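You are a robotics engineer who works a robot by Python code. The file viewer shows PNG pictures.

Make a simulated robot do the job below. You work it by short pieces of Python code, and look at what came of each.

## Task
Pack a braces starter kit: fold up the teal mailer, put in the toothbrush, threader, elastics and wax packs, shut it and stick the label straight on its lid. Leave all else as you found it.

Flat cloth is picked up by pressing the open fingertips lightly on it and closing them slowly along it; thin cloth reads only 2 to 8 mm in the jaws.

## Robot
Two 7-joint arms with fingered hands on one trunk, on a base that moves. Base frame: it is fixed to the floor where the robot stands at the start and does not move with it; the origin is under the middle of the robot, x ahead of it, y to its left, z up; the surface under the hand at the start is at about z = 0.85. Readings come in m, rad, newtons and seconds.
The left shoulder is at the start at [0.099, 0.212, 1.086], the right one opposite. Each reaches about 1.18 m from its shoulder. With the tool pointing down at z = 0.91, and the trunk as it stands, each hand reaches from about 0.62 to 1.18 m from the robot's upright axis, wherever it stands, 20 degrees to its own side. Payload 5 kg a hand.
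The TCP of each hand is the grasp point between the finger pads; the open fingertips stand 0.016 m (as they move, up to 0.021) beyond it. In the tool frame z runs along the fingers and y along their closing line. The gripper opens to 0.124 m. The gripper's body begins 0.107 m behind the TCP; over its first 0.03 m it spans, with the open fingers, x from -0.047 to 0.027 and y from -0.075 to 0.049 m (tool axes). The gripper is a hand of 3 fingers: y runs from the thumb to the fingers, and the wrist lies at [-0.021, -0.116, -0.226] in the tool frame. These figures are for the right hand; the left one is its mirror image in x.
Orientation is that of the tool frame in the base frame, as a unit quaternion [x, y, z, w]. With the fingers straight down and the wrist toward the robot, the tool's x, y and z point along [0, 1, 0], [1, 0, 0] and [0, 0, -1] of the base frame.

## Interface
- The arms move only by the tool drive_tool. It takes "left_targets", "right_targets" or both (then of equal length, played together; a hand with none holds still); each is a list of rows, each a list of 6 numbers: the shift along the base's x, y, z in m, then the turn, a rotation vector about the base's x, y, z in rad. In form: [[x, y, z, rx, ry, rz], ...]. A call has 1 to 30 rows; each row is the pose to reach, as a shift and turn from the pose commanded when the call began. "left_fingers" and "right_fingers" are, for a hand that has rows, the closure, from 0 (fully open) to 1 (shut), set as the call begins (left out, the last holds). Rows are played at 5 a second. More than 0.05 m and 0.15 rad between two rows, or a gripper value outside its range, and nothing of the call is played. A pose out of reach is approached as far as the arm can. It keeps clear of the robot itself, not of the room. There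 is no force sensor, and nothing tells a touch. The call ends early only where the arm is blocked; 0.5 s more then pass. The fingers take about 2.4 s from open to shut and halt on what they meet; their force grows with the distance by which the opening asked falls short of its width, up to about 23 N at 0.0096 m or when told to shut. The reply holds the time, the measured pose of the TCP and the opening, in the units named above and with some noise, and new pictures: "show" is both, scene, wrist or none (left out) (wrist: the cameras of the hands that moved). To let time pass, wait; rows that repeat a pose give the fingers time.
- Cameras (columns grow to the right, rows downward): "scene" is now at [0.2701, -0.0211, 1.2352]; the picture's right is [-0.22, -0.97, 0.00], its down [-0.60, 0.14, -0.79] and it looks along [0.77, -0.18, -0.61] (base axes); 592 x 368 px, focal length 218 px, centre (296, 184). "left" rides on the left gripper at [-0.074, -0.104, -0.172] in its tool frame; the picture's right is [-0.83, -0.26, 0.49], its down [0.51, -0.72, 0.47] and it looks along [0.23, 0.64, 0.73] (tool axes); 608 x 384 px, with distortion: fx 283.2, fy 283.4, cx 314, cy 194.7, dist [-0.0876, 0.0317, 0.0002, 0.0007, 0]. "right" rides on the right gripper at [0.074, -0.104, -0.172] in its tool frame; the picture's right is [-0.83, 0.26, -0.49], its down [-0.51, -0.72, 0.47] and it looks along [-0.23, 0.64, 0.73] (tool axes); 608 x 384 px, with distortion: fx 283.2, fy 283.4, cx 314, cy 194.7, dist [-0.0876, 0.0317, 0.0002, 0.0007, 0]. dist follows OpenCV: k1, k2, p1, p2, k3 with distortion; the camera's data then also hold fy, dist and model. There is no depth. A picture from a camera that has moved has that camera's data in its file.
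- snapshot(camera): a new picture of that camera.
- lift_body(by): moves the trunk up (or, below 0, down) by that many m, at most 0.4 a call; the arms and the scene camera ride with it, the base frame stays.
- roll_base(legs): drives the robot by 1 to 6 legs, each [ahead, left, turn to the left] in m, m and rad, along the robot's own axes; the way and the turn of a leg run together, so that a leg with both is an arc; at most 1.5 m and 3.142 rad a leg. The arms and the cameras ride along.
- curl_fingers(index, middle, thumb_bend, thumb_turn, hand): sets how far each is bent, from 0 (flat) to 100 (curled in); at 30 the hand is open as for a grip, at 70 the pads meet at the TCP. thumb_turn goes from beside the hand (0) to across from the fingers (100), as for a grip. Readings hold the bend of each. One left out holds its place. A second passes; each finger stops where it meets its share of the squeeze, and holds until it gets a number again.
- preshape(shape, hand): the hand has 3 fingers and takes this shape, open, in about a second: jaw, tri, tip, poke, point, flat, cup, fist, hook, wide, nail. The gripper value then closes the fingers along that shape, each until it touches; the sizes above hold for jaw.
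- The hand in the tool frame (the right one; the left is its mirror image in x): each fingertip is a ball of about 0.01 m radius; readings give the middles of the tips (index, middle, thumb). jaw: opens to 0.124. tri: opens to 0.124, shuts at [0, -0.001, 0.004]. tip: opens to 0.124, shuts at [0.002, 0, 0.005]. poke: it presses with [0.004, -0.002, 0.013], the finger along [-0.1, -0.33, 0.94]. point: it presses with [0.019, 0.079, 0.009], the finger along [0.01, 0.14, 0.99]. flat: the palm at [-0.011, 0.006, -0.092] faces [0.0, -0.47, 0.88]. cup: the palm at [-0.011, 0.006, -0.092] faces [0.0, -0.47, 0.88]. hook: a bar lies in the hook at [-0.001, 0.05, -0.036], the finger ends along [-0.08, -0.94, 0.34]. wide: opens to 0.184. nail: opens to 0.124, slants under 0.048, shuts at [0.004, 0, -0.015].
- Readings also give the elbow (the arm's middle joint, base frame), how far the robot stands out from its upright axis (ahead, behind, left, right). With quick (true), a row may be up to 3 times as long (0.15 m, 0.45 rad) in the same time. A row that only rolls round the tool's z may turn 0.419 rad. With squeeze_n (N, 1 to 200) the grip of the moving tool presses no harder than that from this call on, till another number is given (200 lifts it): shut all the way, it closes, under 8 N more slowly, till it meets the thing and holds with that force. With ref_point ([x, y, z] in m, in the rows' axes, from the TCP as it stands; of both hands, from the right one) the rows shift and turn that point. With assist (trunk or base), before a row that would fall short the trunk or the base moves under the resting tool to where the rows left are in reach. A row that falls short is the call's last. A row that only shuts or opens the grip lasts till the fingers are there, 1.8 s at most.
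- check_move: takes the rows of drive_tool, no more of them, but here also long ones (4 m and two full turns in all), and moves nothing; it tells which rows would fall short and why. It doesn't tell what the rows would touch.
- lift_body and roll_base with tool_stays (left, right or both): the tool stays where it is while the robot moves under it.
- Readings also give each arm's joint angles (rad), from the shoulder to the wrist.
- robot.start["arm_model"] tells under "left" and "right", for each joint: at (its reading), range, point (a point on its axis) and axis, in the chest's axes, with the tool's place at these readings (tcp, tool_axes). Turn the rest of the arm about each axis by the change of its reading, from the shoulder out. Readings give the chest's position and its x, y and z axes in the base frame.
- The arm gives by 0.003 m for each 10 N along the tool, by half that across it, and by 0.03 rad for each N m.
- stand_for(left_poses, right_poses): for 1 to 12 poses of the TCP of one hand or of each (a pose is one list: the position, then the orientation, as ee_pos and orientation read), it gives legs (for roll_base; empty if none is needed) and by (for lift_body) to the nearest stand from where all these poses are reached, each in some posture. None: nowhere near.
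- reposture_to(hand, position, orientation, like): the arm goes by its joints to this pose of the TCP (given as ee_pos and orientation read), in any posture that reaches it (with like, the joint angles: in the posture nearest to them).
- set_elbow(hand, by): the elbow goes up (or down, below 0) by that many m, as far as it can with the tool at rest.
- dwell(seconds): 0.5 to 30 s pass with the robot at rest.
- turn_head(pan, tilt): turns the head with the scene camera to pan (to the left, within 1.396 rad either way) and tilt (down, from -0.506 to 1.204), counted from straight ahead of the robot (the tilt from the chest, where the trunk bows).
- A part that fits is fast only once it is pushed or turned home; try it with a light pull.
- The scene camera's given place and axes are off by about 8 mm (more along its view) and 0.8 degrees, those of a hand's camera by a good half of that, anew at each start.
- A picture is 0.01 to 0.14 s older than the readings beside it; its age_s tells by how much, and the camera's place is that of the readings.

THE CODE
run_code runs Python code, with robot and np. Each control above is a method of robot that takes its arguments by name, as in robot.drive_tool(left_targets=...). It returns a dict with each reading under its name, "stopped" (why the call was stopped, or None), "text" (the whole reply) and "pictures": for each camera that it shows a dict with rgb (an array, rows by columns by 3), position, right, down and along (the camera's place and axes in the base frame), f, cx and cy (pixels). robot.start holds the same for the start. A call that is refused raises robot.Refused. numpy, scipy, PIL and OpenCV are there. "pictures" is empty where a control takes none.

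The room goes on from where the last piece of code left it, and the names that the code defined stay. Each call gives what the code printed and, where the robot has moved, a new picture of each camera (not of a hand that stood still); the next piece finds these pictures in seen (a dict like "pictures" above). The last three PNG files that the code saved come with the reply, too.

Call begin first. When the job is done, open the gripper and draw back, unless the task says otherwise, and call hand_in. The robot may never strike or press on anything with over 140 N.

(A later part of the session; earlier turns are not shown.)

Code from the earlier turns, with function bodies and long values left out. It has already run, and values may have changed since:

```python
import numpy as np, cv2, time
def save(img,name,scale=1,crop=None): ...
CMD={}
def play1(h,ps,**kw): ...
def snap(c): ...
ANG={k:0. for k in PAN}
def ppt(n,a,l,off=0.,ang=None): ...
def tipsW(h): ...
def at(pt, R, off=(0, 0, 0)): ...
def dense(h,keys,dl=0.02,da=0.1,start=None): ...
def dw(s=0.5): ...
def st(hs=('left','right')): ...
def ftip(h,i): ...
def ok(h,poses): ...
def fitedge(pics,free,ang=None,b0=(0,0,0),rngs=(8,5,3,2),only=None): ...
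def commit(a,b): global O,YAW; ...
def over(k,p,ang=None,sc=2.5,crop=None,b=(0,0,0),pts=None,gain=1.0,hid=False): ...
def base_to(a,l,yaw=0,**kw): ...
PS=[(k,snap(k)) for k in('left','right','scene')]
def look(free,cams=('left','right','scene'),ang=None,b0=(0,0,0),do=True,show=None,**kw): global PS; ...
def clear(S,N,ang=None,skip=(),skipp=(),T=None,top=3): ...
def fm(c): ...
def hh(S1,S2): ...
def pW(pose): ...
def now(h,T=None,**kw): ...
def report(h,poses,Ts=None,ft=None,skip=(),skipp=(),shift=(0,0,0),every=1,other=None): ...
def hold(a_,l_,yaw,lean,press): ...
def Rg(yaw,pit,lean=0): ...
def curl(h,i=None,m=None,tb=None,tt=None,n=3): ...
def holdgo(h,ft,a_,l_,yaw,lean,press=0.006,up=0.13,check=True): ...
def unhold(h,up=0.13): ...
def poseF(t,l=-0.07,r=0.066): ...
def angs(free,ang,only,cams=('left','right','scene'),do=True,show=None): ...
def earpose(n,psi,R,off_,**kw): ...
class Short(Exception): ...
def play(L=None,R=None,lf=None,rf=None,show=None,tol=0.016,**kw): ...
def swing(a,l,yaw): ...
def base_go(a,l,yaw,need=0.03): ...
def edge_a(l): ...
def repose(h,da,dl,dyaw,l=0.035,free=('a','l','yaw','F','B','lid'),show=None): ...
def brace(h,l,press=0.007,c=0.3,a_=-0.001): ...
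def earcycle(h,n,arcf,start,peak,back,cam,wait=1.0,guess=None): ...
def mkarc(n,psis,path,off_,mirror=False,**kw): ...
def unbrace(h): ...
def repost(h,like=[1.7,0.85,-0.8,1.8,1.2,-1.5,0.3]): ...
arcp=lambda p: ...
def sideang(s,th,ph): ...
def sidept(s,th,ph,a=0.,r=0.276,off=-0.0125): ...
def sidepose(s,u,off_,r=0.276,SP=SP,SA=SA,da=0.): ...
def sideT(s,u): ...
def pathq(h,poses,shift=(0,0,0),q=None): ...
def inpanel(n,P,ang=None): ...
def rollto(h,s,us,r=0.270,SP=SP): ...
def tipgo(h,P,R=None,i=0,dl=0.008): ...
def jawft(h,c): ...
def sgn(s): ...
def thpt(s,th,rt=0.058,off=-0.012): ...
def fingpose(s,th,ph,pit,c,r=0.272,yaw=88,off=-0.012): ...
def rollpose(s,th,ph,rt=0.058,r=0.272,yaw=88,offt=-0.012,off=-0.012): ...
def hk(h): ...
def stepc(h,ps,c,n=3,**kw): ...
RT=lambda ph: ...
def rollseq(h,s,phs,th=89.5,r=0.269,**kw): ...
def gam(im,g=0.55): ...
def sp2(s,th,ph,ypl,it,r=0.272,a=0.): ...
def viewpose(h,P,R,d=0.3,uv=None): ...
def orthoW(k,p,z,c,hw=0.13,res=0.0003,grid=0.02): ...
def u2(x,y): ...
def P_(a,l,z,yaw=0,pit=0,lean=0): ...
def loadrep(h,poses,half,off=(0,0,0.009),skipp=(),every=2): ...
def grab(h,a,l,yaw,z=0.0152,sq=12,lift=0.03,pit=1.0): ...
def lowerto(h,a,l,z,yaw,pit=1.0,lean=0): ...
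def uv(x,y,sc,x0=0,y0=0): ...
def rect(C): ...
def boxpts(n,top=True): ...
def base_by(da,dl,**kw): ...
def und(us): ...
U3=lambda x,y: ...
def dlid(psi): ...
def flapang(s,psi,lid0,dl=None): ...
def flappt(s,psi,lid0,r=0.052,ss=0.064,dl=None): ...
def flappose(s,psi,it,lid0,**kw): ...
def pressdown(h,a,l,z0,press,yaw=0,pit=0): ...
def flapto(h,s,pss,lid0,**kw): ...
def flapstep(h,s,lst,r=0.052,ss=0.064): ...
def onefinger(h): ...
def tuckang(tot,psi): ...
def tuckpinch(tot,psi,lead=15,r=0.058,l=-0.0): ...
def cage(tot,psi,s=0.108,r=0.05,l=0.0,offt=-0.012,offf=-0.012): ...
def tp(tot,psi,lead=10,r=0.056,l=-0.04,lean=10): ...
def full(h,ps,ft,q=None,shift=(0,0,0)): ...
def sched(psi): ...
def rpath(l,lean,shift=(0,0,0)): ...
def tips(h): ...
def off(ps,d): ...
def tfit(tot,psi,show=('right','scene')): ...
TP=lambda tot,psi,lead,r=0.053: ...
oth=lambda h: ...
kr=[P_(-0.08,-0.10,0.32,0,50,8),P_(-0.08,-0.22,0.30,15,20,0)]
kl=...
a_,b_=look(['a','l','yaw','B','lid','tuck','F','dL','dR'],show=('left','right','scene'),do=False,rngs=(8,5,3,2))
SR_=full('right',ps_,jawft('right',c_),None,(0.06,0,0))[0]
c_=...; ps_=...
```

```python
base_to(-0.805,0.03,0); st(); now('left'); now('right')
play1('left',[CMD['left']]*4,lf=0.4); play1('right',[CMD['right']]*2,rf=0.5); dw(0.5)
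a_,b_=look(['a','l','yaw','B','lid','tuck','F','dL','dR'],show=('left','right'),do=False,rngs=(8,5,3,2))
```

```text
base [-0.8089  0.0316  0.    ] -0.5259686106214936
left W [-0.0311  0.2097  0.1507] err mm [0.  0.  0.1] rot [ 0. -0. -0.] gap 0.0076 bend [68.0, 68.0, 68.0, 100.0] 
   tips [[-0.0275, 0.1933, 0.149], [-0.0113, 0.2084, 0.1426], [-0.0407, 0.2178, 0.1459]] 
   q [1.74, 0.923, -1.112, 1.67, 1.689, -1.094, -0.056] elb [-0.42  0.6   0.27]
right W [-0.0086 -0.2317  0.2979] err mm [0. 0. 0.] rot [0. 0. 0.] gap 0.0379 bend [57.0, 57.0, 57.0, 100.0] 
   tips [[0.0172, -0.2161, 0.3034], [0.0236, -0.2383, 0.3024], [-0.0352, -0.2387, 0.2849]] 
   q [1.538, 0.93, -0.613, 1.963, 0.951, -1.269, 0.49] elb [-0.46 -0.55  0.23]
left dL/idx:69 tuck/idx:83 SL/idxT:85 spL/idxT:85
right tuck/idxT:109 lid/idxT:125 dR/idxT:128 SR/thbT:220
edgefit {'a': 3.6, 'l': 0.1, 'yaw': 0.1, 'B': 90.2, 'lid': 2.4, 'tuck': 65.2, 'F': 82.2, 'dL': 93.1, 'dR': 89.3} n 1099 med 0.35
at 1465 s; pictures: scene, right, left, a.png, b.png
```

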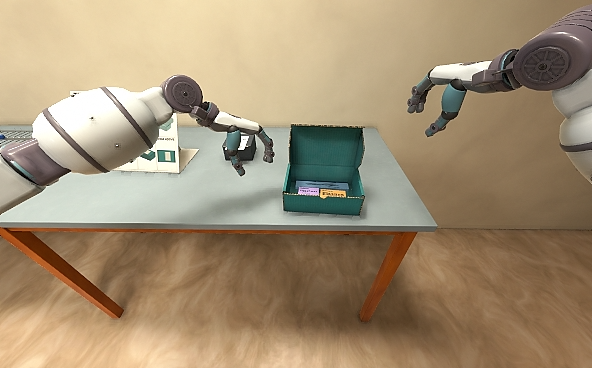

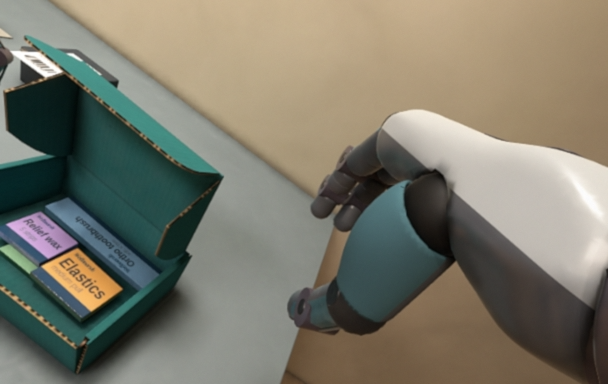

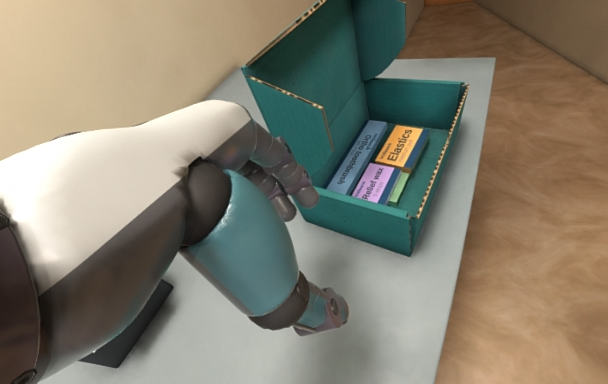

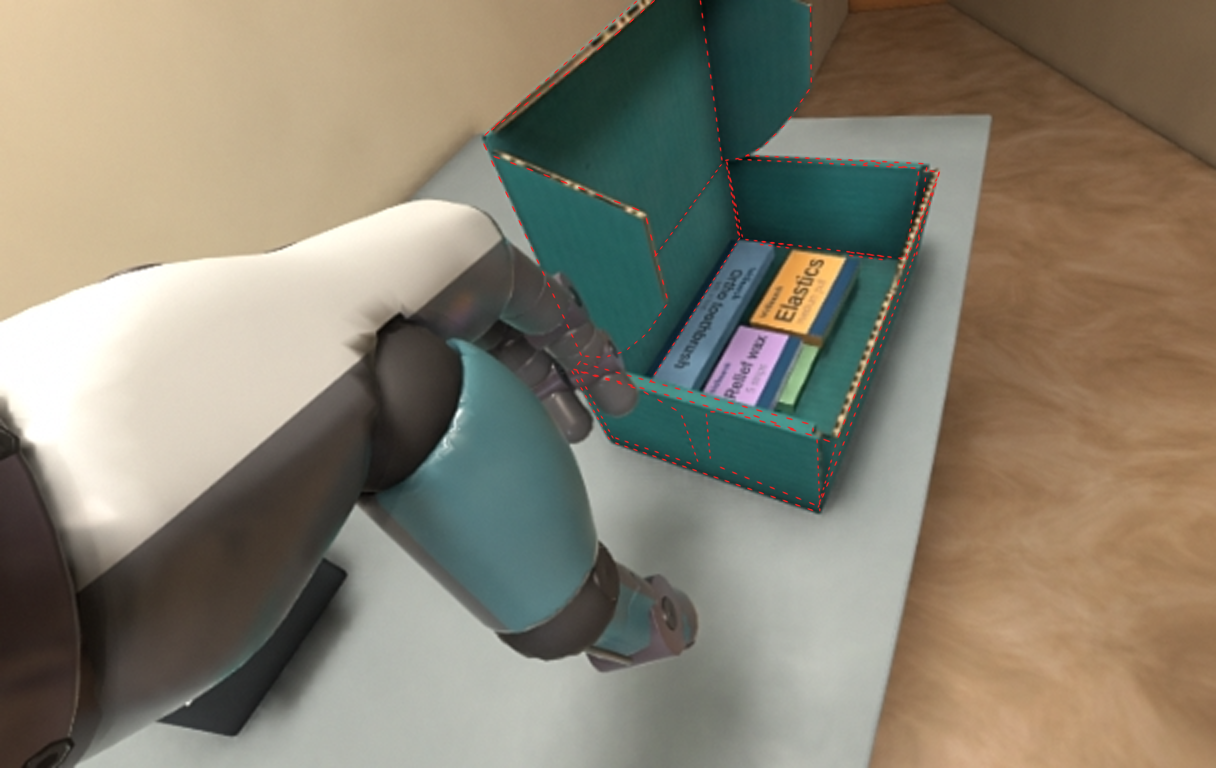

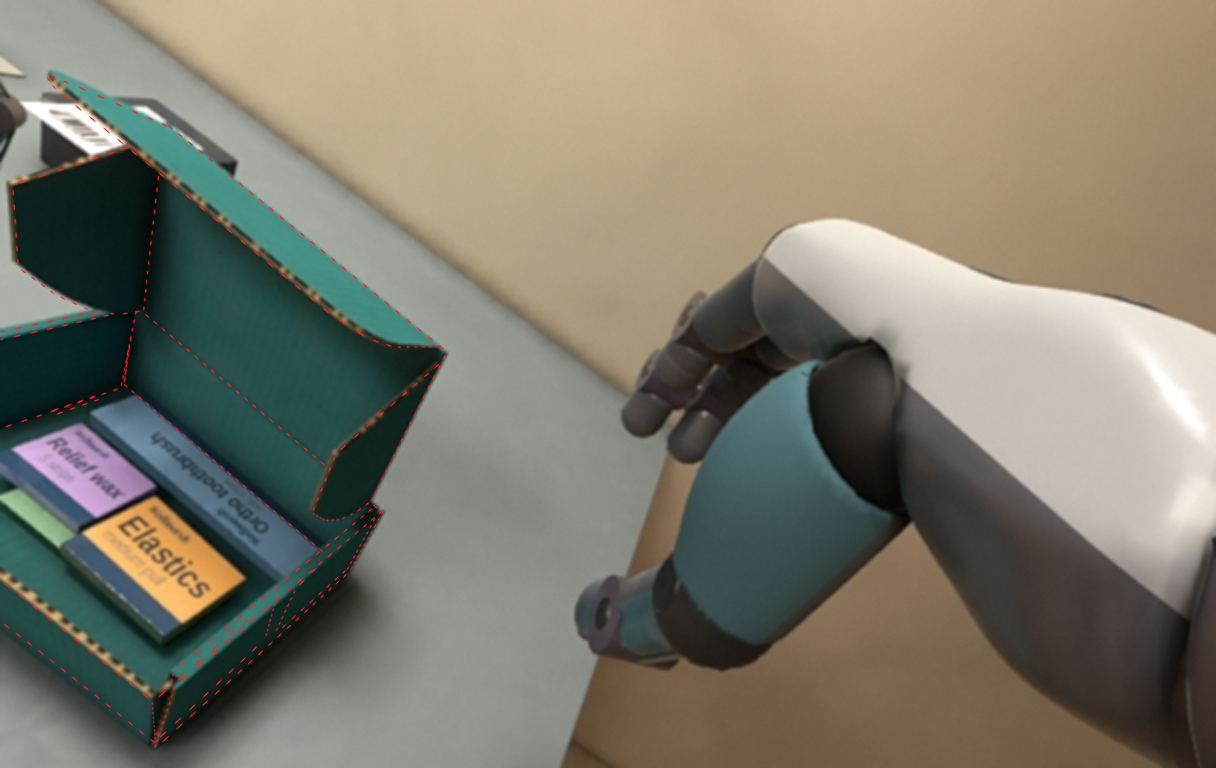

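```python
a_,b_=fitedge(PS,['a','l','yaw','lid','tuck'],dict(ANG,F=85.5,B=88.5,lid=4.5),(0,0,0),rngs=(6,4,3,2)); commit(a_,b_)
L0=-0.005
def thp(tot,psi,r=None,pit=0,l=L0,o=-0.012):
    if r is None: r=0.052-0.012*np.radians(tot-90+psi-68)
    return at(ppt('tuck',0.310+r,l,o,tuckang(tot,psi)),Rg(0,pit,0),ftip('right',2))
t0=ANG['B']+ANG['lid']
keys=[P_(0.0,-0.20,0.33,10,10,0),off(thp(t0,65),(0,0,0.05)),thp(t0,65,o=-0.02)]
report('right',dense('right',keys),every=4,other=oth('left'))
path=[thp(t0,65),thp(100,69),thp(110,71),thp(120,71),thp(130,71),thp(140,71)]
for k_,(t_,p_) in zip(path,[(t0,65),(100,69),(110,71),(120,71),(130,71),(140,71)]):
    SS,NN,q,e,mg=full('right',k_,None); print(t_,q.round(1),'%.2f'%mg,fm(clear(SS,NN,dict(ANG,**tuckang(t_,p_)),top=3)),'hh %.0f'%(1000*hh(SS,oth('left'))))
t=ok('right',keys+path); print(t)
if t.startswith('every'):
    play1('right',dense('right',keys)); play1('right',dense('right',path[:4],dl=0.005)); dw(0.6); st(['right'])
    a_,b_=look(['a','l','yaw','lid','tuck'],ang=dict(ANG,**tuckang(120,71)),show=('left','right','scene'),do=False,rngs=(12,8,5,3,2))
```

```text
edgefit {'a': 2.2, 'l': 0.2, 'yaw': 0.0, 'lid': 4.6, 'tuck': 64.6} n 1112 med 0.46
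O [ 0.6881 -0.215   0.85  ] YAW -15.75 {'F': 85.5, 'B': 88.5, 'lid': 4.6, 'tuck': 64.6, 'eFL': 90.0, 'eBL': 90.0, 'SL': 90.0, 'spL': 90.0, 'IL': 90.0, 'dL': 93.8, 'eFR': 90.0, 'eBR': 90.0, 'SR': 90.0, 'spR': 90.0, 'IR': 90.0, 'dR': 90.0}
0 ik 0.000 mg 0.58 [ 1.6  0.9 -0.6  1.9  0.9 -1.4  0.5] tuck/idxT:103 lid/idxT:118 dR/idxT:123 hh 373
4 ik 0.000 mg 0.41 [ 1.8  0.7 -0.7  1.8  0.9 -1.6  0.6] tuck/idxT:79 lid/idxT:92 dR/idxT:99 hh 330
8 ik 0.000 mg 0.35 [ 1.9  0.6 -0.9  1.7  0.9 -1.7  0.7] tuck/thbT:43 lid/midT:75 dR/midT:83 hh 271
12 ik 0.000 mg 0.35 [ 2.   0.4 -1.   1.5  0.9 -1.7  0.8] tuck/thbT:44 lid/midT:74 dR/midT:106 hh 208
16 ik 0.000 mg 0.39 [ 1.9  0.4 -1.1  1.5  0.9 -1.6  0.9] tuck/thbT:8 lid/idxT:43 dR/midT:95 hh 173
93.06116285023614 [ 1.9  0.4 -1.   1.5  0.8 -1.7  0.9] 0.35 tuck/thbT:-0 lid/idxT:36 dR/midT:92 hh 170
100 [ 1.9  0.4 -1.   1.6  0.8 -1.7  0.9] 0.35 tuck/thbT:0 lid/idxT:28 dR/midT:87 hh 165
110 [ 1.9  0.5 -1.1  1.7  0.8 -1.7  1. ] 0.35 tuck/thbT:-0 lid/idxT:24 dR/midT:84 hh 160
120 [ 1.9  0.5 -1.1  1.8  0.8 -1.7  1. ] 0.35 tuck/thbT:0 lid/idxT:19 dR/midT:83 hh 151
130 [ 1.8  0.5 -1.1  1.8  0.8 -1.7  1.1] 0.35 tuck/thbT:0 lid/idxT:13 dR/midT:81 hh 147
140 [ 1.8  0.6 -1.1  1.9  0.8 -1.7  1.1] 0.35 tuck/thbT:0 lid/midT:4 F/thbT:76 hh 145
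every row is in reach
right W [-0.0035 -0.0058  0.2233] err mm [-1.6 -0.7  2. ] rot [-0.1 -0.1  0.1] gap 0.0624 bend [50.0, 50.0, 50.0, 100.0] 
   tips [[0.0373, 0.0028, 0.2187], [0.0374, -0.0215, 0.2178], [-0.0454, -0.0055, 0.2203]] 
   q [1.731, 0.45, -0.92, 1.775, 0.735, -1.758, 0.929] elb [-0.31 -0.36  0.23]
edgefit {'a': 0.2, 'l': 0.6, 'yaw': 0.3, 'lid': 29.8, 'tuck': 63.0} n 680 med 0.37
at 1474 s; pictures: scene, right, a.png, b.png, c.png
```

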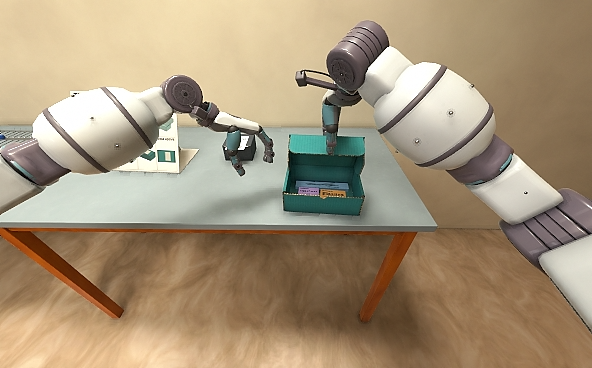

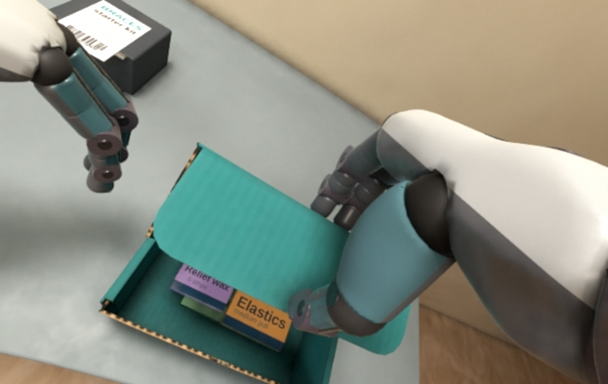

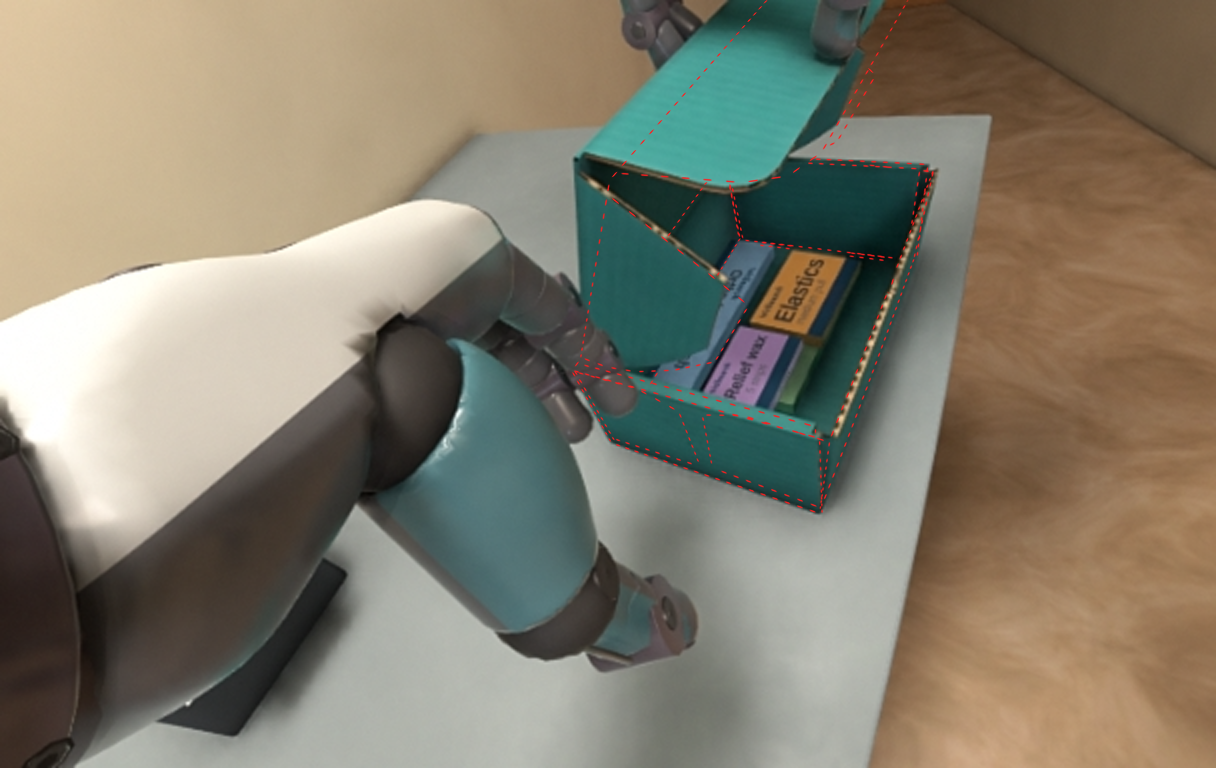

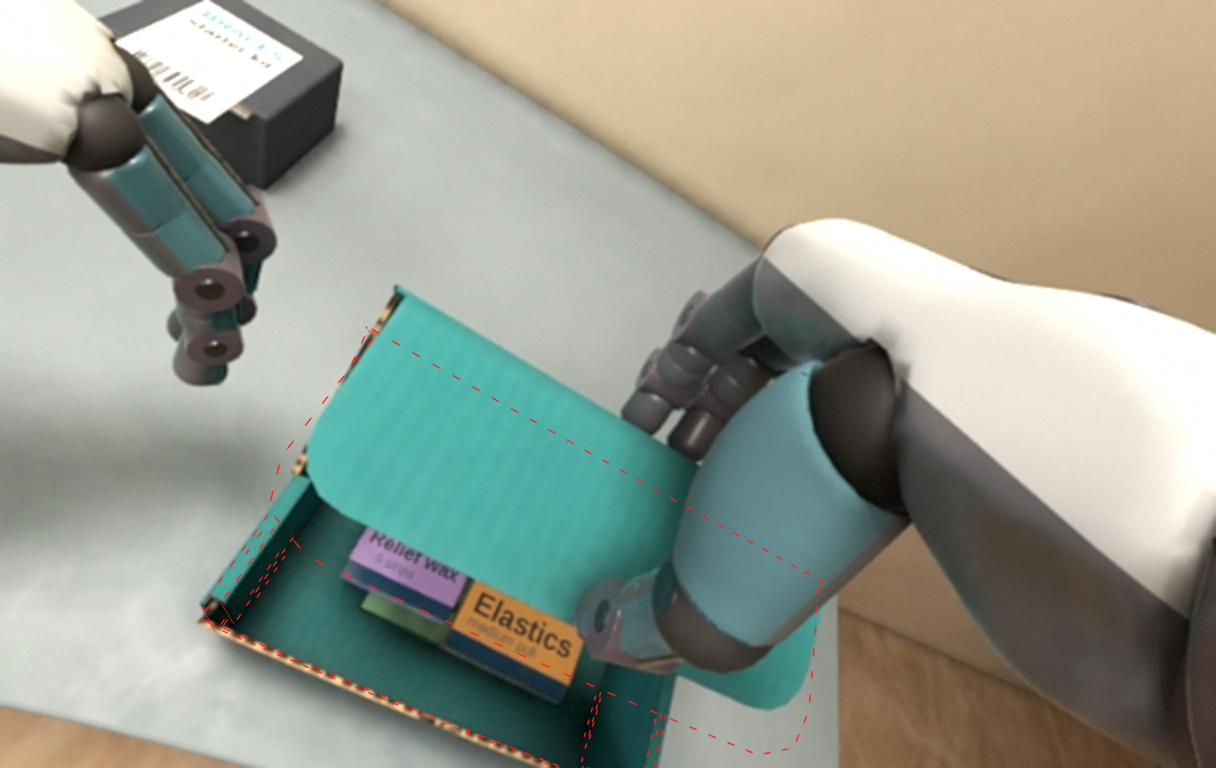

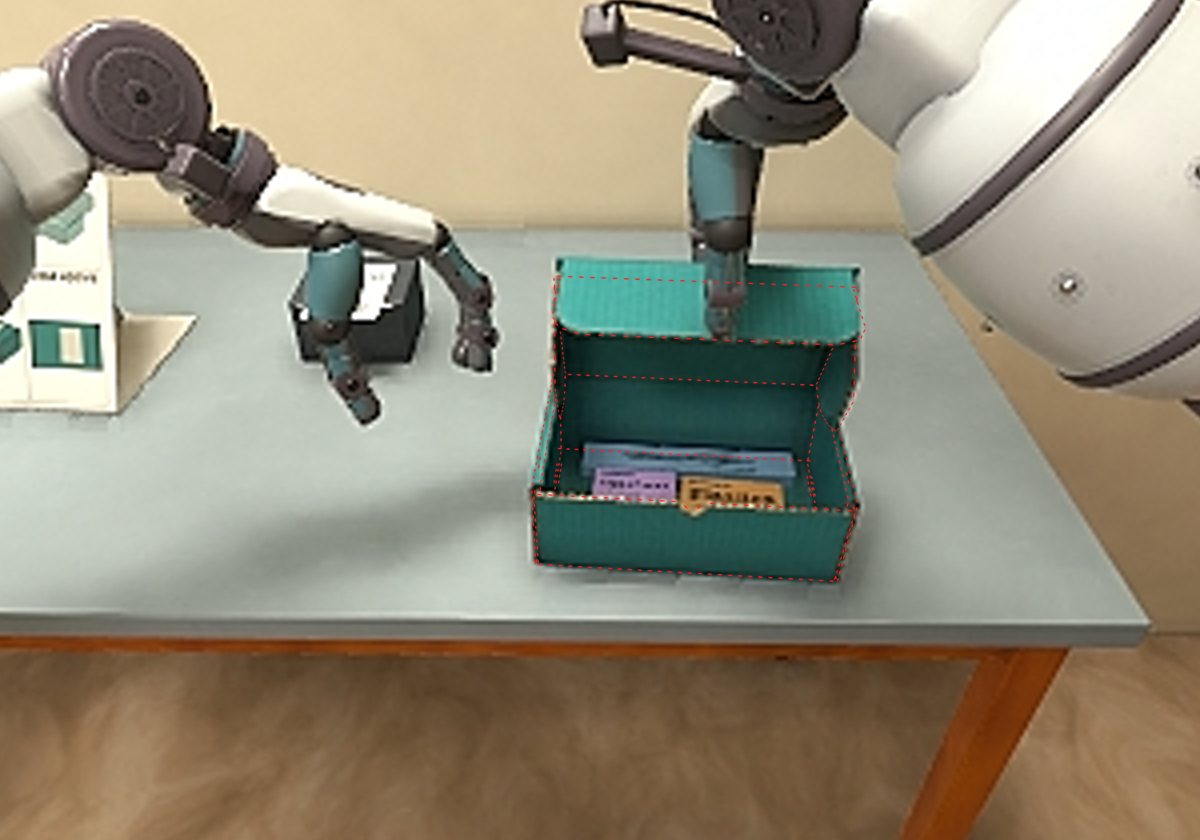

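```python
a_,b_=fitedge(PS,['a','l','yaw','lid','tuck'],dict(ANG,**tuckang(111,74)),(0,0,0),rngs=(8,5,3,2))
for (k,p),f in zip(PS[:2],'ab'): save(over(k,p,a_,b=b_,sc=2,pts=tipsW('right')),f+'.png')
def ontuck(P,an,b=(0,0,0)):
    P=np.array(P)-[b[0],b[1],0]; c=ppt('tuck',0.310,0,0,an); e=ppt('tuck',0.410,0,0,an)-c; n=ppt('tuck',0.310,0,-0.1,an)-c
    c2=ppt('lid',0.159,0,0,an); e2=ppt('lid',0.259,0,0,an)-c2; n2=ppt('lid',0.159,0,-0.1,an)-c2
    return 'tuck r %.4f off %.4f | lid s %.4f off %.4f'%((P-c)@e*10,(P-c)@n*10,(P-c2)@e2*10,(P-c2)@n2*10)
print(b_)
for P in tipsW('right'): print(ontuck(P,a_,b_))
```

```text
edgefit {'a': -0.0, 'l': 0.2, 'yaw': 0.2, 'lid': 23.1, 'tuck': 83.1} n 810 med 0.44
[np.float64(-1.7820557570163128e-05), np.float64(0.00024607764745483354), np.float64(0.24804480960306946), 0]
tuck r -0.0126 off -0.0098 | lid s 0.1398 off 0.0114
tuck r -0.0125 off -0.0106 | lid s 0.1390 off 0.0111
tuck r 0.0670 off 0.0129 | lid s 0.1718 off -0.0650
at 1474 s; pictures: a.png, b.png
```

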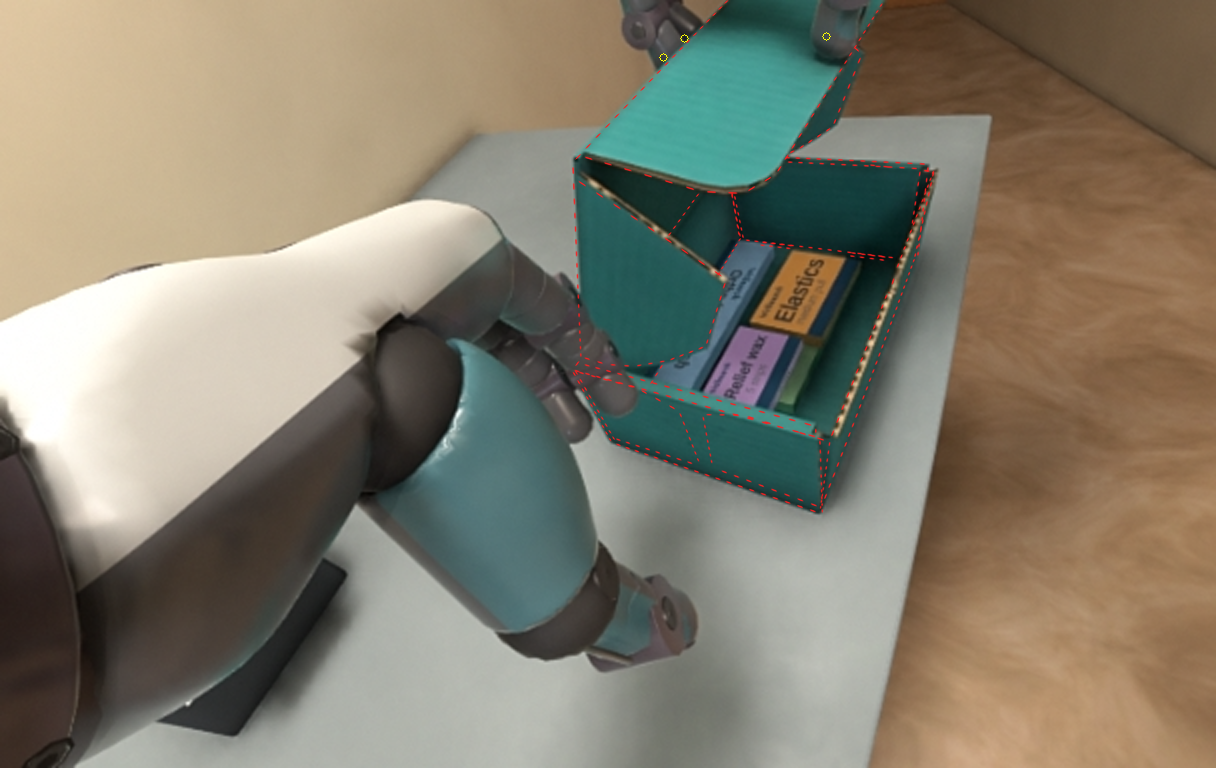

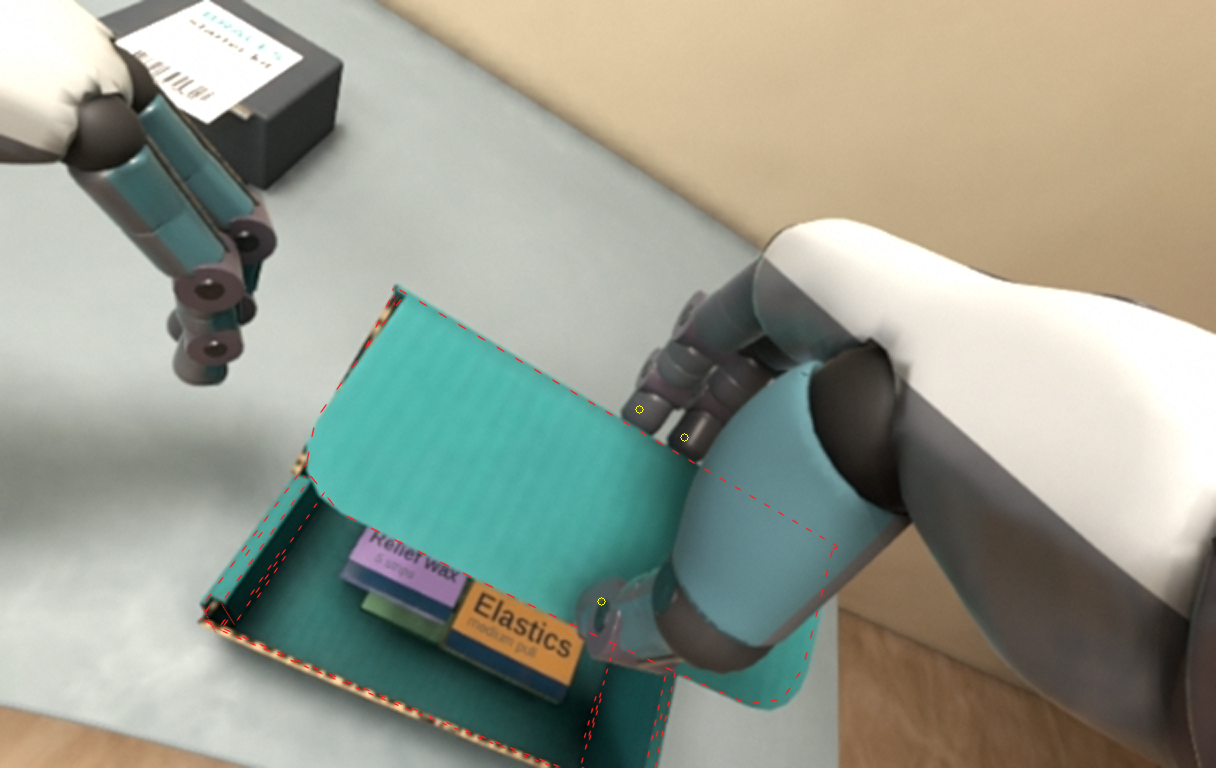

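```python
commit(a_,b_)
def cg(tot,psi,s,r,l=L0,offt=-0.012,offf=-0.012): return cage(tot,psi,s=s,r=r,l=l,offt=offt,offf=offf)
def cgo(lst,n=4):
    for x in lst:
        ps_,c_,pit_=cg(*x); print(x,'c %.2f pit %.1f'%(c_,pit_)); stepc('right',ps_,c_,n)
    dw(0.6)
def cfit(tot,psi,show='ab',free=('a','l','yaw','lid','tuck'),rngs=(10,6,4,3,2)):
    global PS
    PS=[(k,snap(k)) for k in ('left','right','scene')]
    a,b=fitedge(PS,list(free),dict(ANG,**tuckang(tot,psi)),(0,0,0),rngs=rngs)
    for (k,p),f in zip(PS,'abc'):
        if f in show: save(over(k,p,a,b=b,sc=2 if k!='scene' else 6,crop=None if k!='scene' else (240,100,410,240),pts=tipsW('right')),f+'.png')
    print('tot %.1f'%(a['B']+a['lid']))
    for P in tipsW('right'): print(ontuck(P,a,b))
    return a,b
cgo([(112,81,0.138,0.060),(115,79,0.137,0.054),(119,78,0.136,0.050),(123,77,0.135,0.048)]); st(['right'])
a_,b_=cfit(122,77,'abc')
```

```text
O [ 0.6881 -0.2147  0.85  ] YAW -15.5 {'F': 85.5, 'B': 88.5, 'lid': 23.1, 'tuck': 83.1, 'eFL': 90.0, 'eBL': 90.0, 'SL': 90.0, 'spL': 90.0, 'IL': 90.0, 'dL': 93.8, 'eFR': 90.0, 'eBR': 90.0, 'SR': 90.0, 'spR': 90.0, 'IR': 90.0, 'dR': 90.0}
(112, 81, 0.138, 0.06) c 0.54 pit -4.3
(115, 79, 0.137, 0.054) c 0.58 pit -4.9
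(119, 78, 0.136, 0.05) c 0.60 pit -3.4
(123, 77, 0.135, 0.048) c 0.61 pit -1.5
right W [-0.0217 -0.0056  0.2112] err mm [-2.6 -0.6  2.1] rot [-0. -0. -0.] gap 0.0468 bend [54.0, 54.0, 56.0, 100.0] 
   tips [[0.0128, 0.0018, 0.2051], [0.0118, -0.0212, 0.2057], [-0.0585, -0.0051, 0.2085]] 
   q [1.716, 0.461, -0.927, 1.81, 0.752, -1.778, 0.953] elb [-0.31 -0.37  0.23]
edgefit {'a': -0.5, 'l': 0.5, 'yaw': -0.0, 'lid': 34.7, 'tuck': 73.2} n 729 med 0.31
tot 123.2
tuck r -0.0155 off -0.0105 | lid s 0.1365 off 0.0118
tuck r -0.0147 off -0.0096 | lid s 0.1375 off 0.0113
tuck r 0.0520 off 0.0129 | lid s 0.1784 off -0.0461
at 1479 s; pictures: scene, right, a.png, b.png, c.png
```

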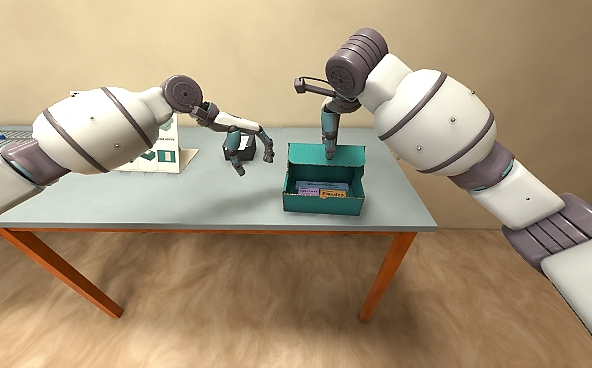

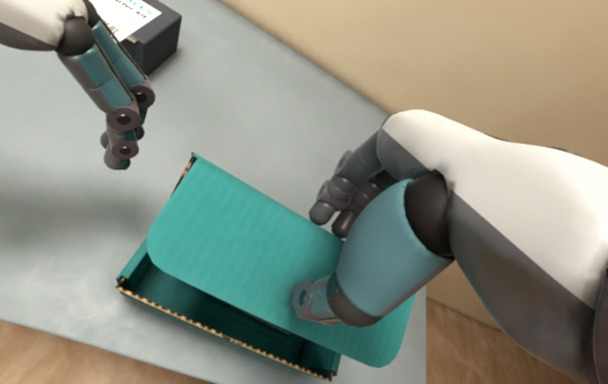

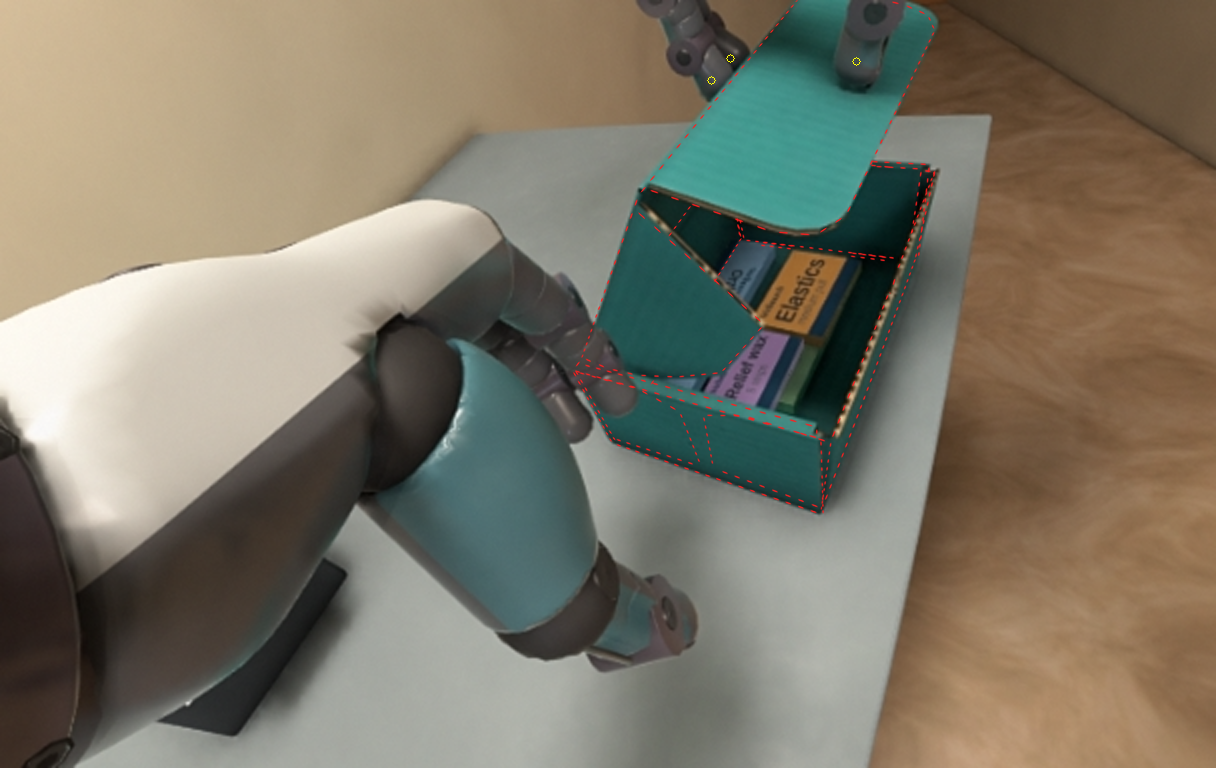

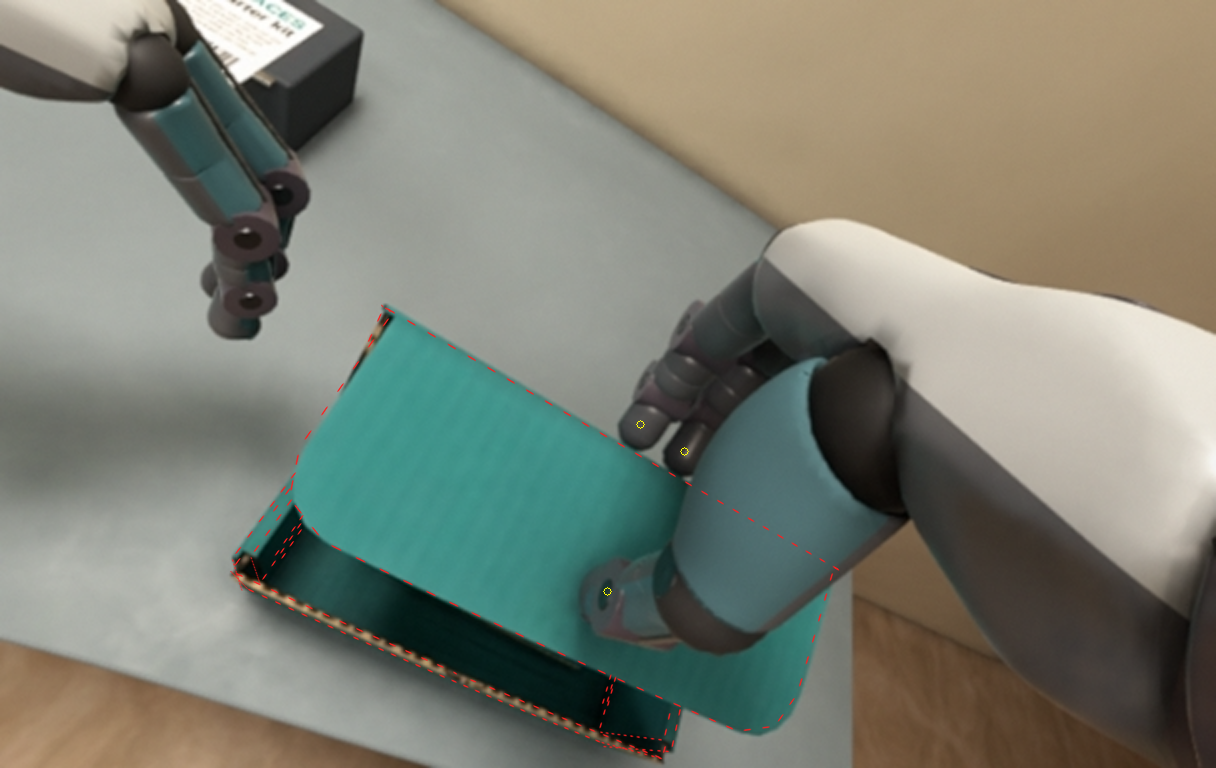

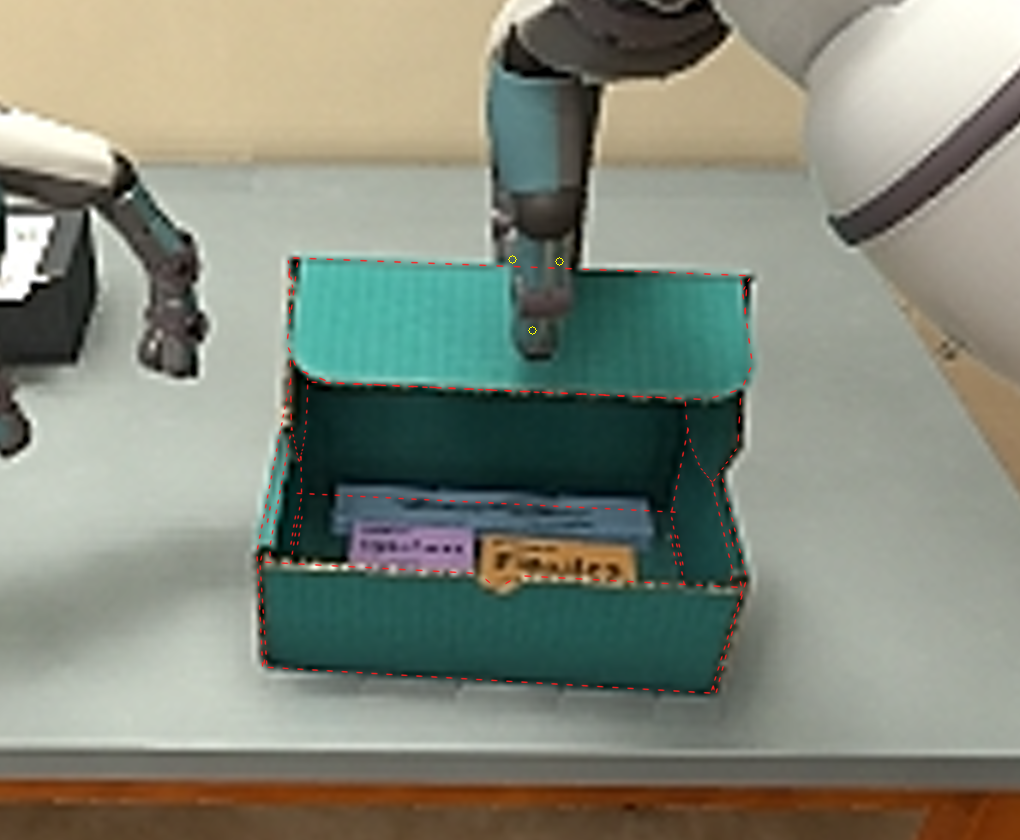

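```python
cgo([(128,77,0.133,0.047),(133,77,0.131,0.046),(137,77,0.129,0.045),(141,77,0.127,0.044)]); st(['right'])
a_,b_=cfit(141,74,'abc')
```

```text
(128, 77, 0.133, 0.047) c 0.61 pit 1.8
(133, 77, 0.131, 0.046) c 0.61 pit 5.2
(137, 77, 0.129, 0.045) c 0.61 pit 7.5
(141, 77, 0.127, 0.044) c 0.60 pit 9.9
right W [-0.0497 -0.0053  0.1739] err mm [-2.  -0.3  2.2] rot [-0.1  0.  -0.2] gap 0.0508 bend [54.0, 55.0, 53.0, 100.0] 
   tips [[-0.0152, 0.0034, 0.1746], [-0.0156, -0.0208, 0.1758], [-0.0857, -0.0057, 0.1645]] 
   q [1.614, 0.539, -0.986, 2.014, 0.545, -1.688, 1.054] elb [-0.34 -0.4   0.19]
edgefit {'a': -1.8, 'l': 0.6, 'yaw': -0.4, 'lid': 51.5, 'tuck': 70.8} n 638 med 0.29
tot 140.0
tuck r -0.0171 off -0.0183 | lid s 0.1281 off 0.0102
tuck r -0.0174 off -0.0171 | lid s 0.1291 off 0.0108
tuck r 0.0485 off 0.0091 | lid s 0.1756 off -0.0428
at 1485 s; pictures: scene, right, a.png, b.png, c.png
```

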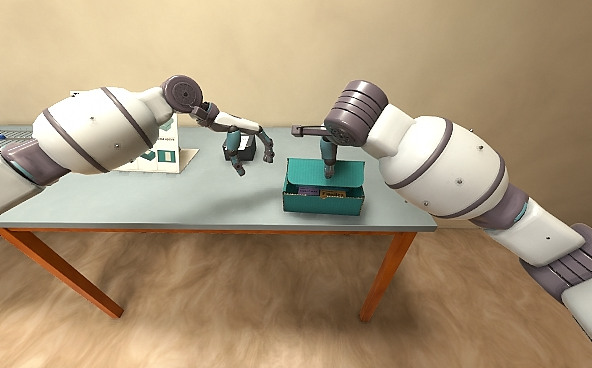

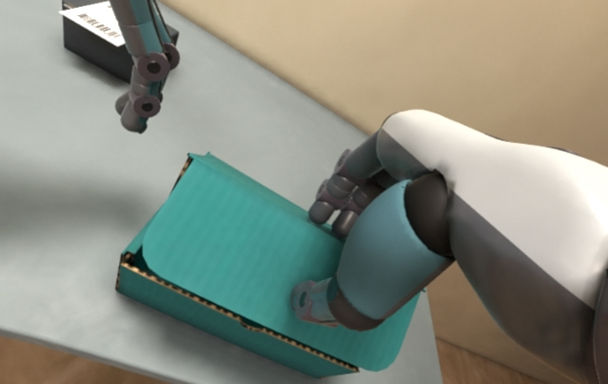

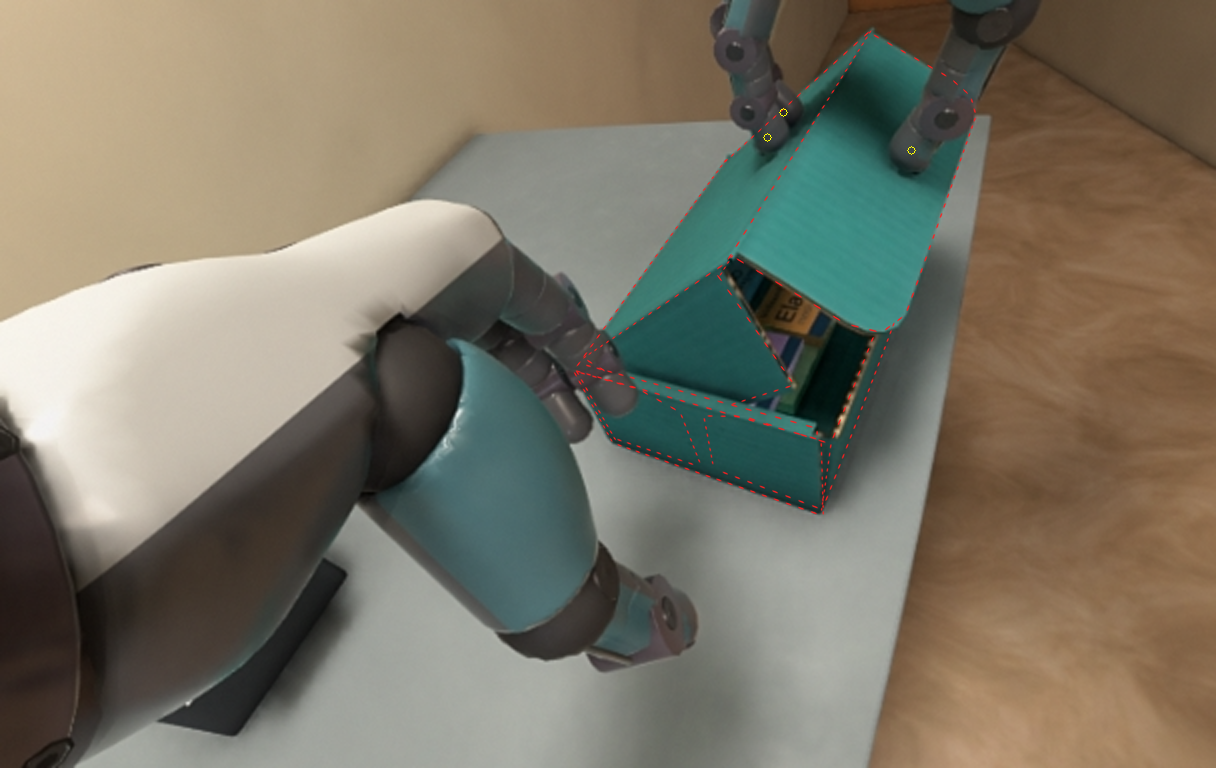

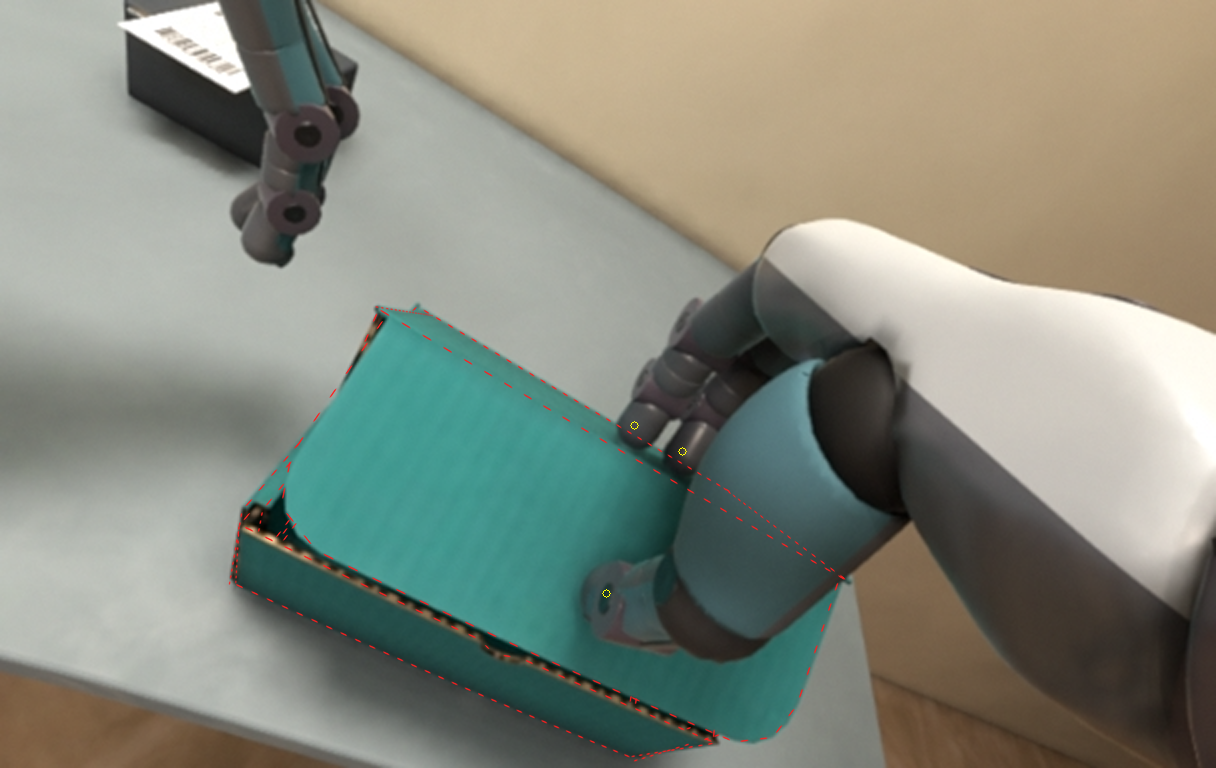

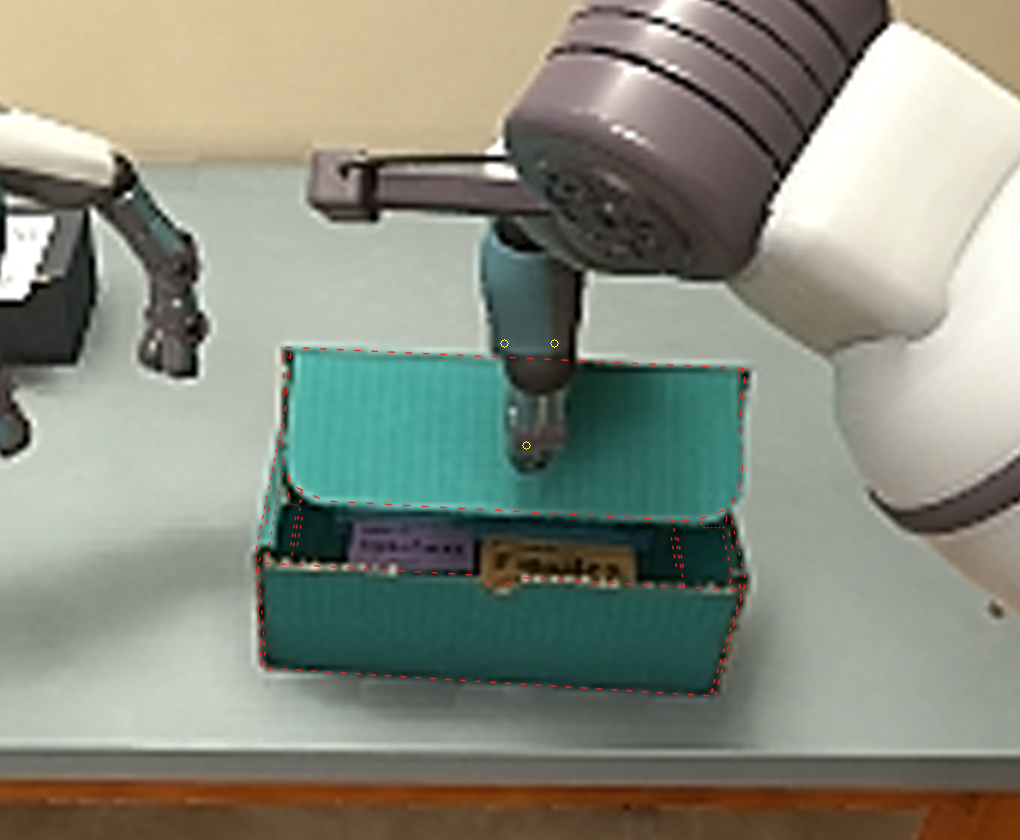

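```python
im=PS[2][1]['rgb'][165:215,335:375]; save(cv2.resize(gam(im) if False else im,None,fx=18,fy=18,interpolation=cv2.INTER_CUBIC),'a.png')
commit(dict(a_,tuck=72),(b_[0]*0.5,b_[1]*0.5,b_[2]*0.5))
ftl=np.array([ftip('left',i) for i in range(3)])
for yaw in (-84,-85,-86): print(yaw,Rg(yaw,4,-8).apply(ftl).round(4).tolist())
RS=Rg(-85,4,-8)
def stop(gap,z=0.058,l=0.045):
    aw=ppt('B',0.076+z,0,-0.012)[0]
    return at(np.array([aw+gap,l,z]),RS,ftl[2])
kl=[P_(0.05,0.24,0.16,-65,4,-12),stop(0.035,0.15,0.25),stop(0.03,0.12,0.045),stop(0.015,0.058),stop(0.001)]
report('left',dense('left',kl),every=3,other=oth('right')); print(ok('left',kl))
```

```text
O [ 0.6873 -0.2142  0.85  ] YAW -15.68 {'F': 85.5, 'B': 88.5, 'lid': 51.5, 'tuck': 72.0, 'eFL': 90.0, 'eBL': 90.0, 'SL': 90.0, 'spL': 90.0, 'IL': 90.0, 'dL': 93.8, 'eFR': 90.0, 'eBR': 90.0, 'SR': 90.0, 'spR': 90.0, 'IR': 90.0, 'dR': 90.0}
-84 [[-0.0037, -0.0481, -0.0002], [0.0199, -0.0455, -0.0035], [-0.0043, 0.0477, -0.0077]]
-85 [[-0.0045, -0.048, -0.0002], [0.0191, -0.0459, -0.0035], [-0.0035, 0.0478, -0.0077]]
-86 [[-0.0053, -0.0479, -0.0002], [0.0183, -0.0462, -0.0035], [-0.0026, 0.0478, -0.0077]]
0 ik 0.000 mg 0.87 [ 1.7  0.9 -1.1  1.6  1.7 -1.1 -0.2] dL/idxT:52 lid/idxT:52 SL/idxT:74 hh 152
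3 ik 0.000 mg 0.71 [ 1.8  0.8 -1.1  1.3  1.8 -1.3 -0.5] dL/idxT:75 lid/idxT:75 SL/idxT:87 hh 173
6 ik 0.000 mg 0.56 [ 1.9  0.6 -1.1  1.   1.9 -1.4 -0.8] dL/idxT:80 lid/idxT:80 SL/idxT:81 hh 176
9 ik 0.000 mg 0.40 [ 2.   0.4 -1.1  0.6  1.9 -1.6 -1.2] SL/idxT:81 B/idxT:82 spL/idxT:83 hh 178
12 ik 0.000 mg 0.45 [ 1.9  0.3 -1.1  0.6  1.9 -1.6 -1.1] lid/idxT:67 B/idxT:68 dL/idxT:68 hh 142
15 ik 0.000 mg 0.50 [ 1.9  0.3 -1.1  0.6  1.9 -1.5 -1.1] SL/thbT:57 B/thbT:58 spL/thbT:59 hh 120
18 ik 0.000 mg 0.55 [ 1.9  0.2 -1.1  0.6  1.8 -1.5 -1.1] B/thbT:48 lid/thbT:48 dL/thbT:54 hh 105
21 ik 0.000 mg 0.56 [ 1.9  0.2 -1.1  0.6  1.8 -1.4 -1. ] B/thbT:32 lid/thbT:32 dR/idxT:64 hh 97
24 ik 0.000 mg 0.60 [ 1.8  0.2 -1.2  0.7  1.8 -1.4 -1. ] B/idxT:14 lid/thb:16 table/thbT:47 hh 93
25 ik 0.000 mg 0.64 [ 1.8  0.2 -1.2  0.8  1.8 -1.3 -1. ] B/idxT:-0 lid/thb:2 dR/idx:46 hh 80
every row is in reach
at 1485 s; pictures: scene, a.png
```

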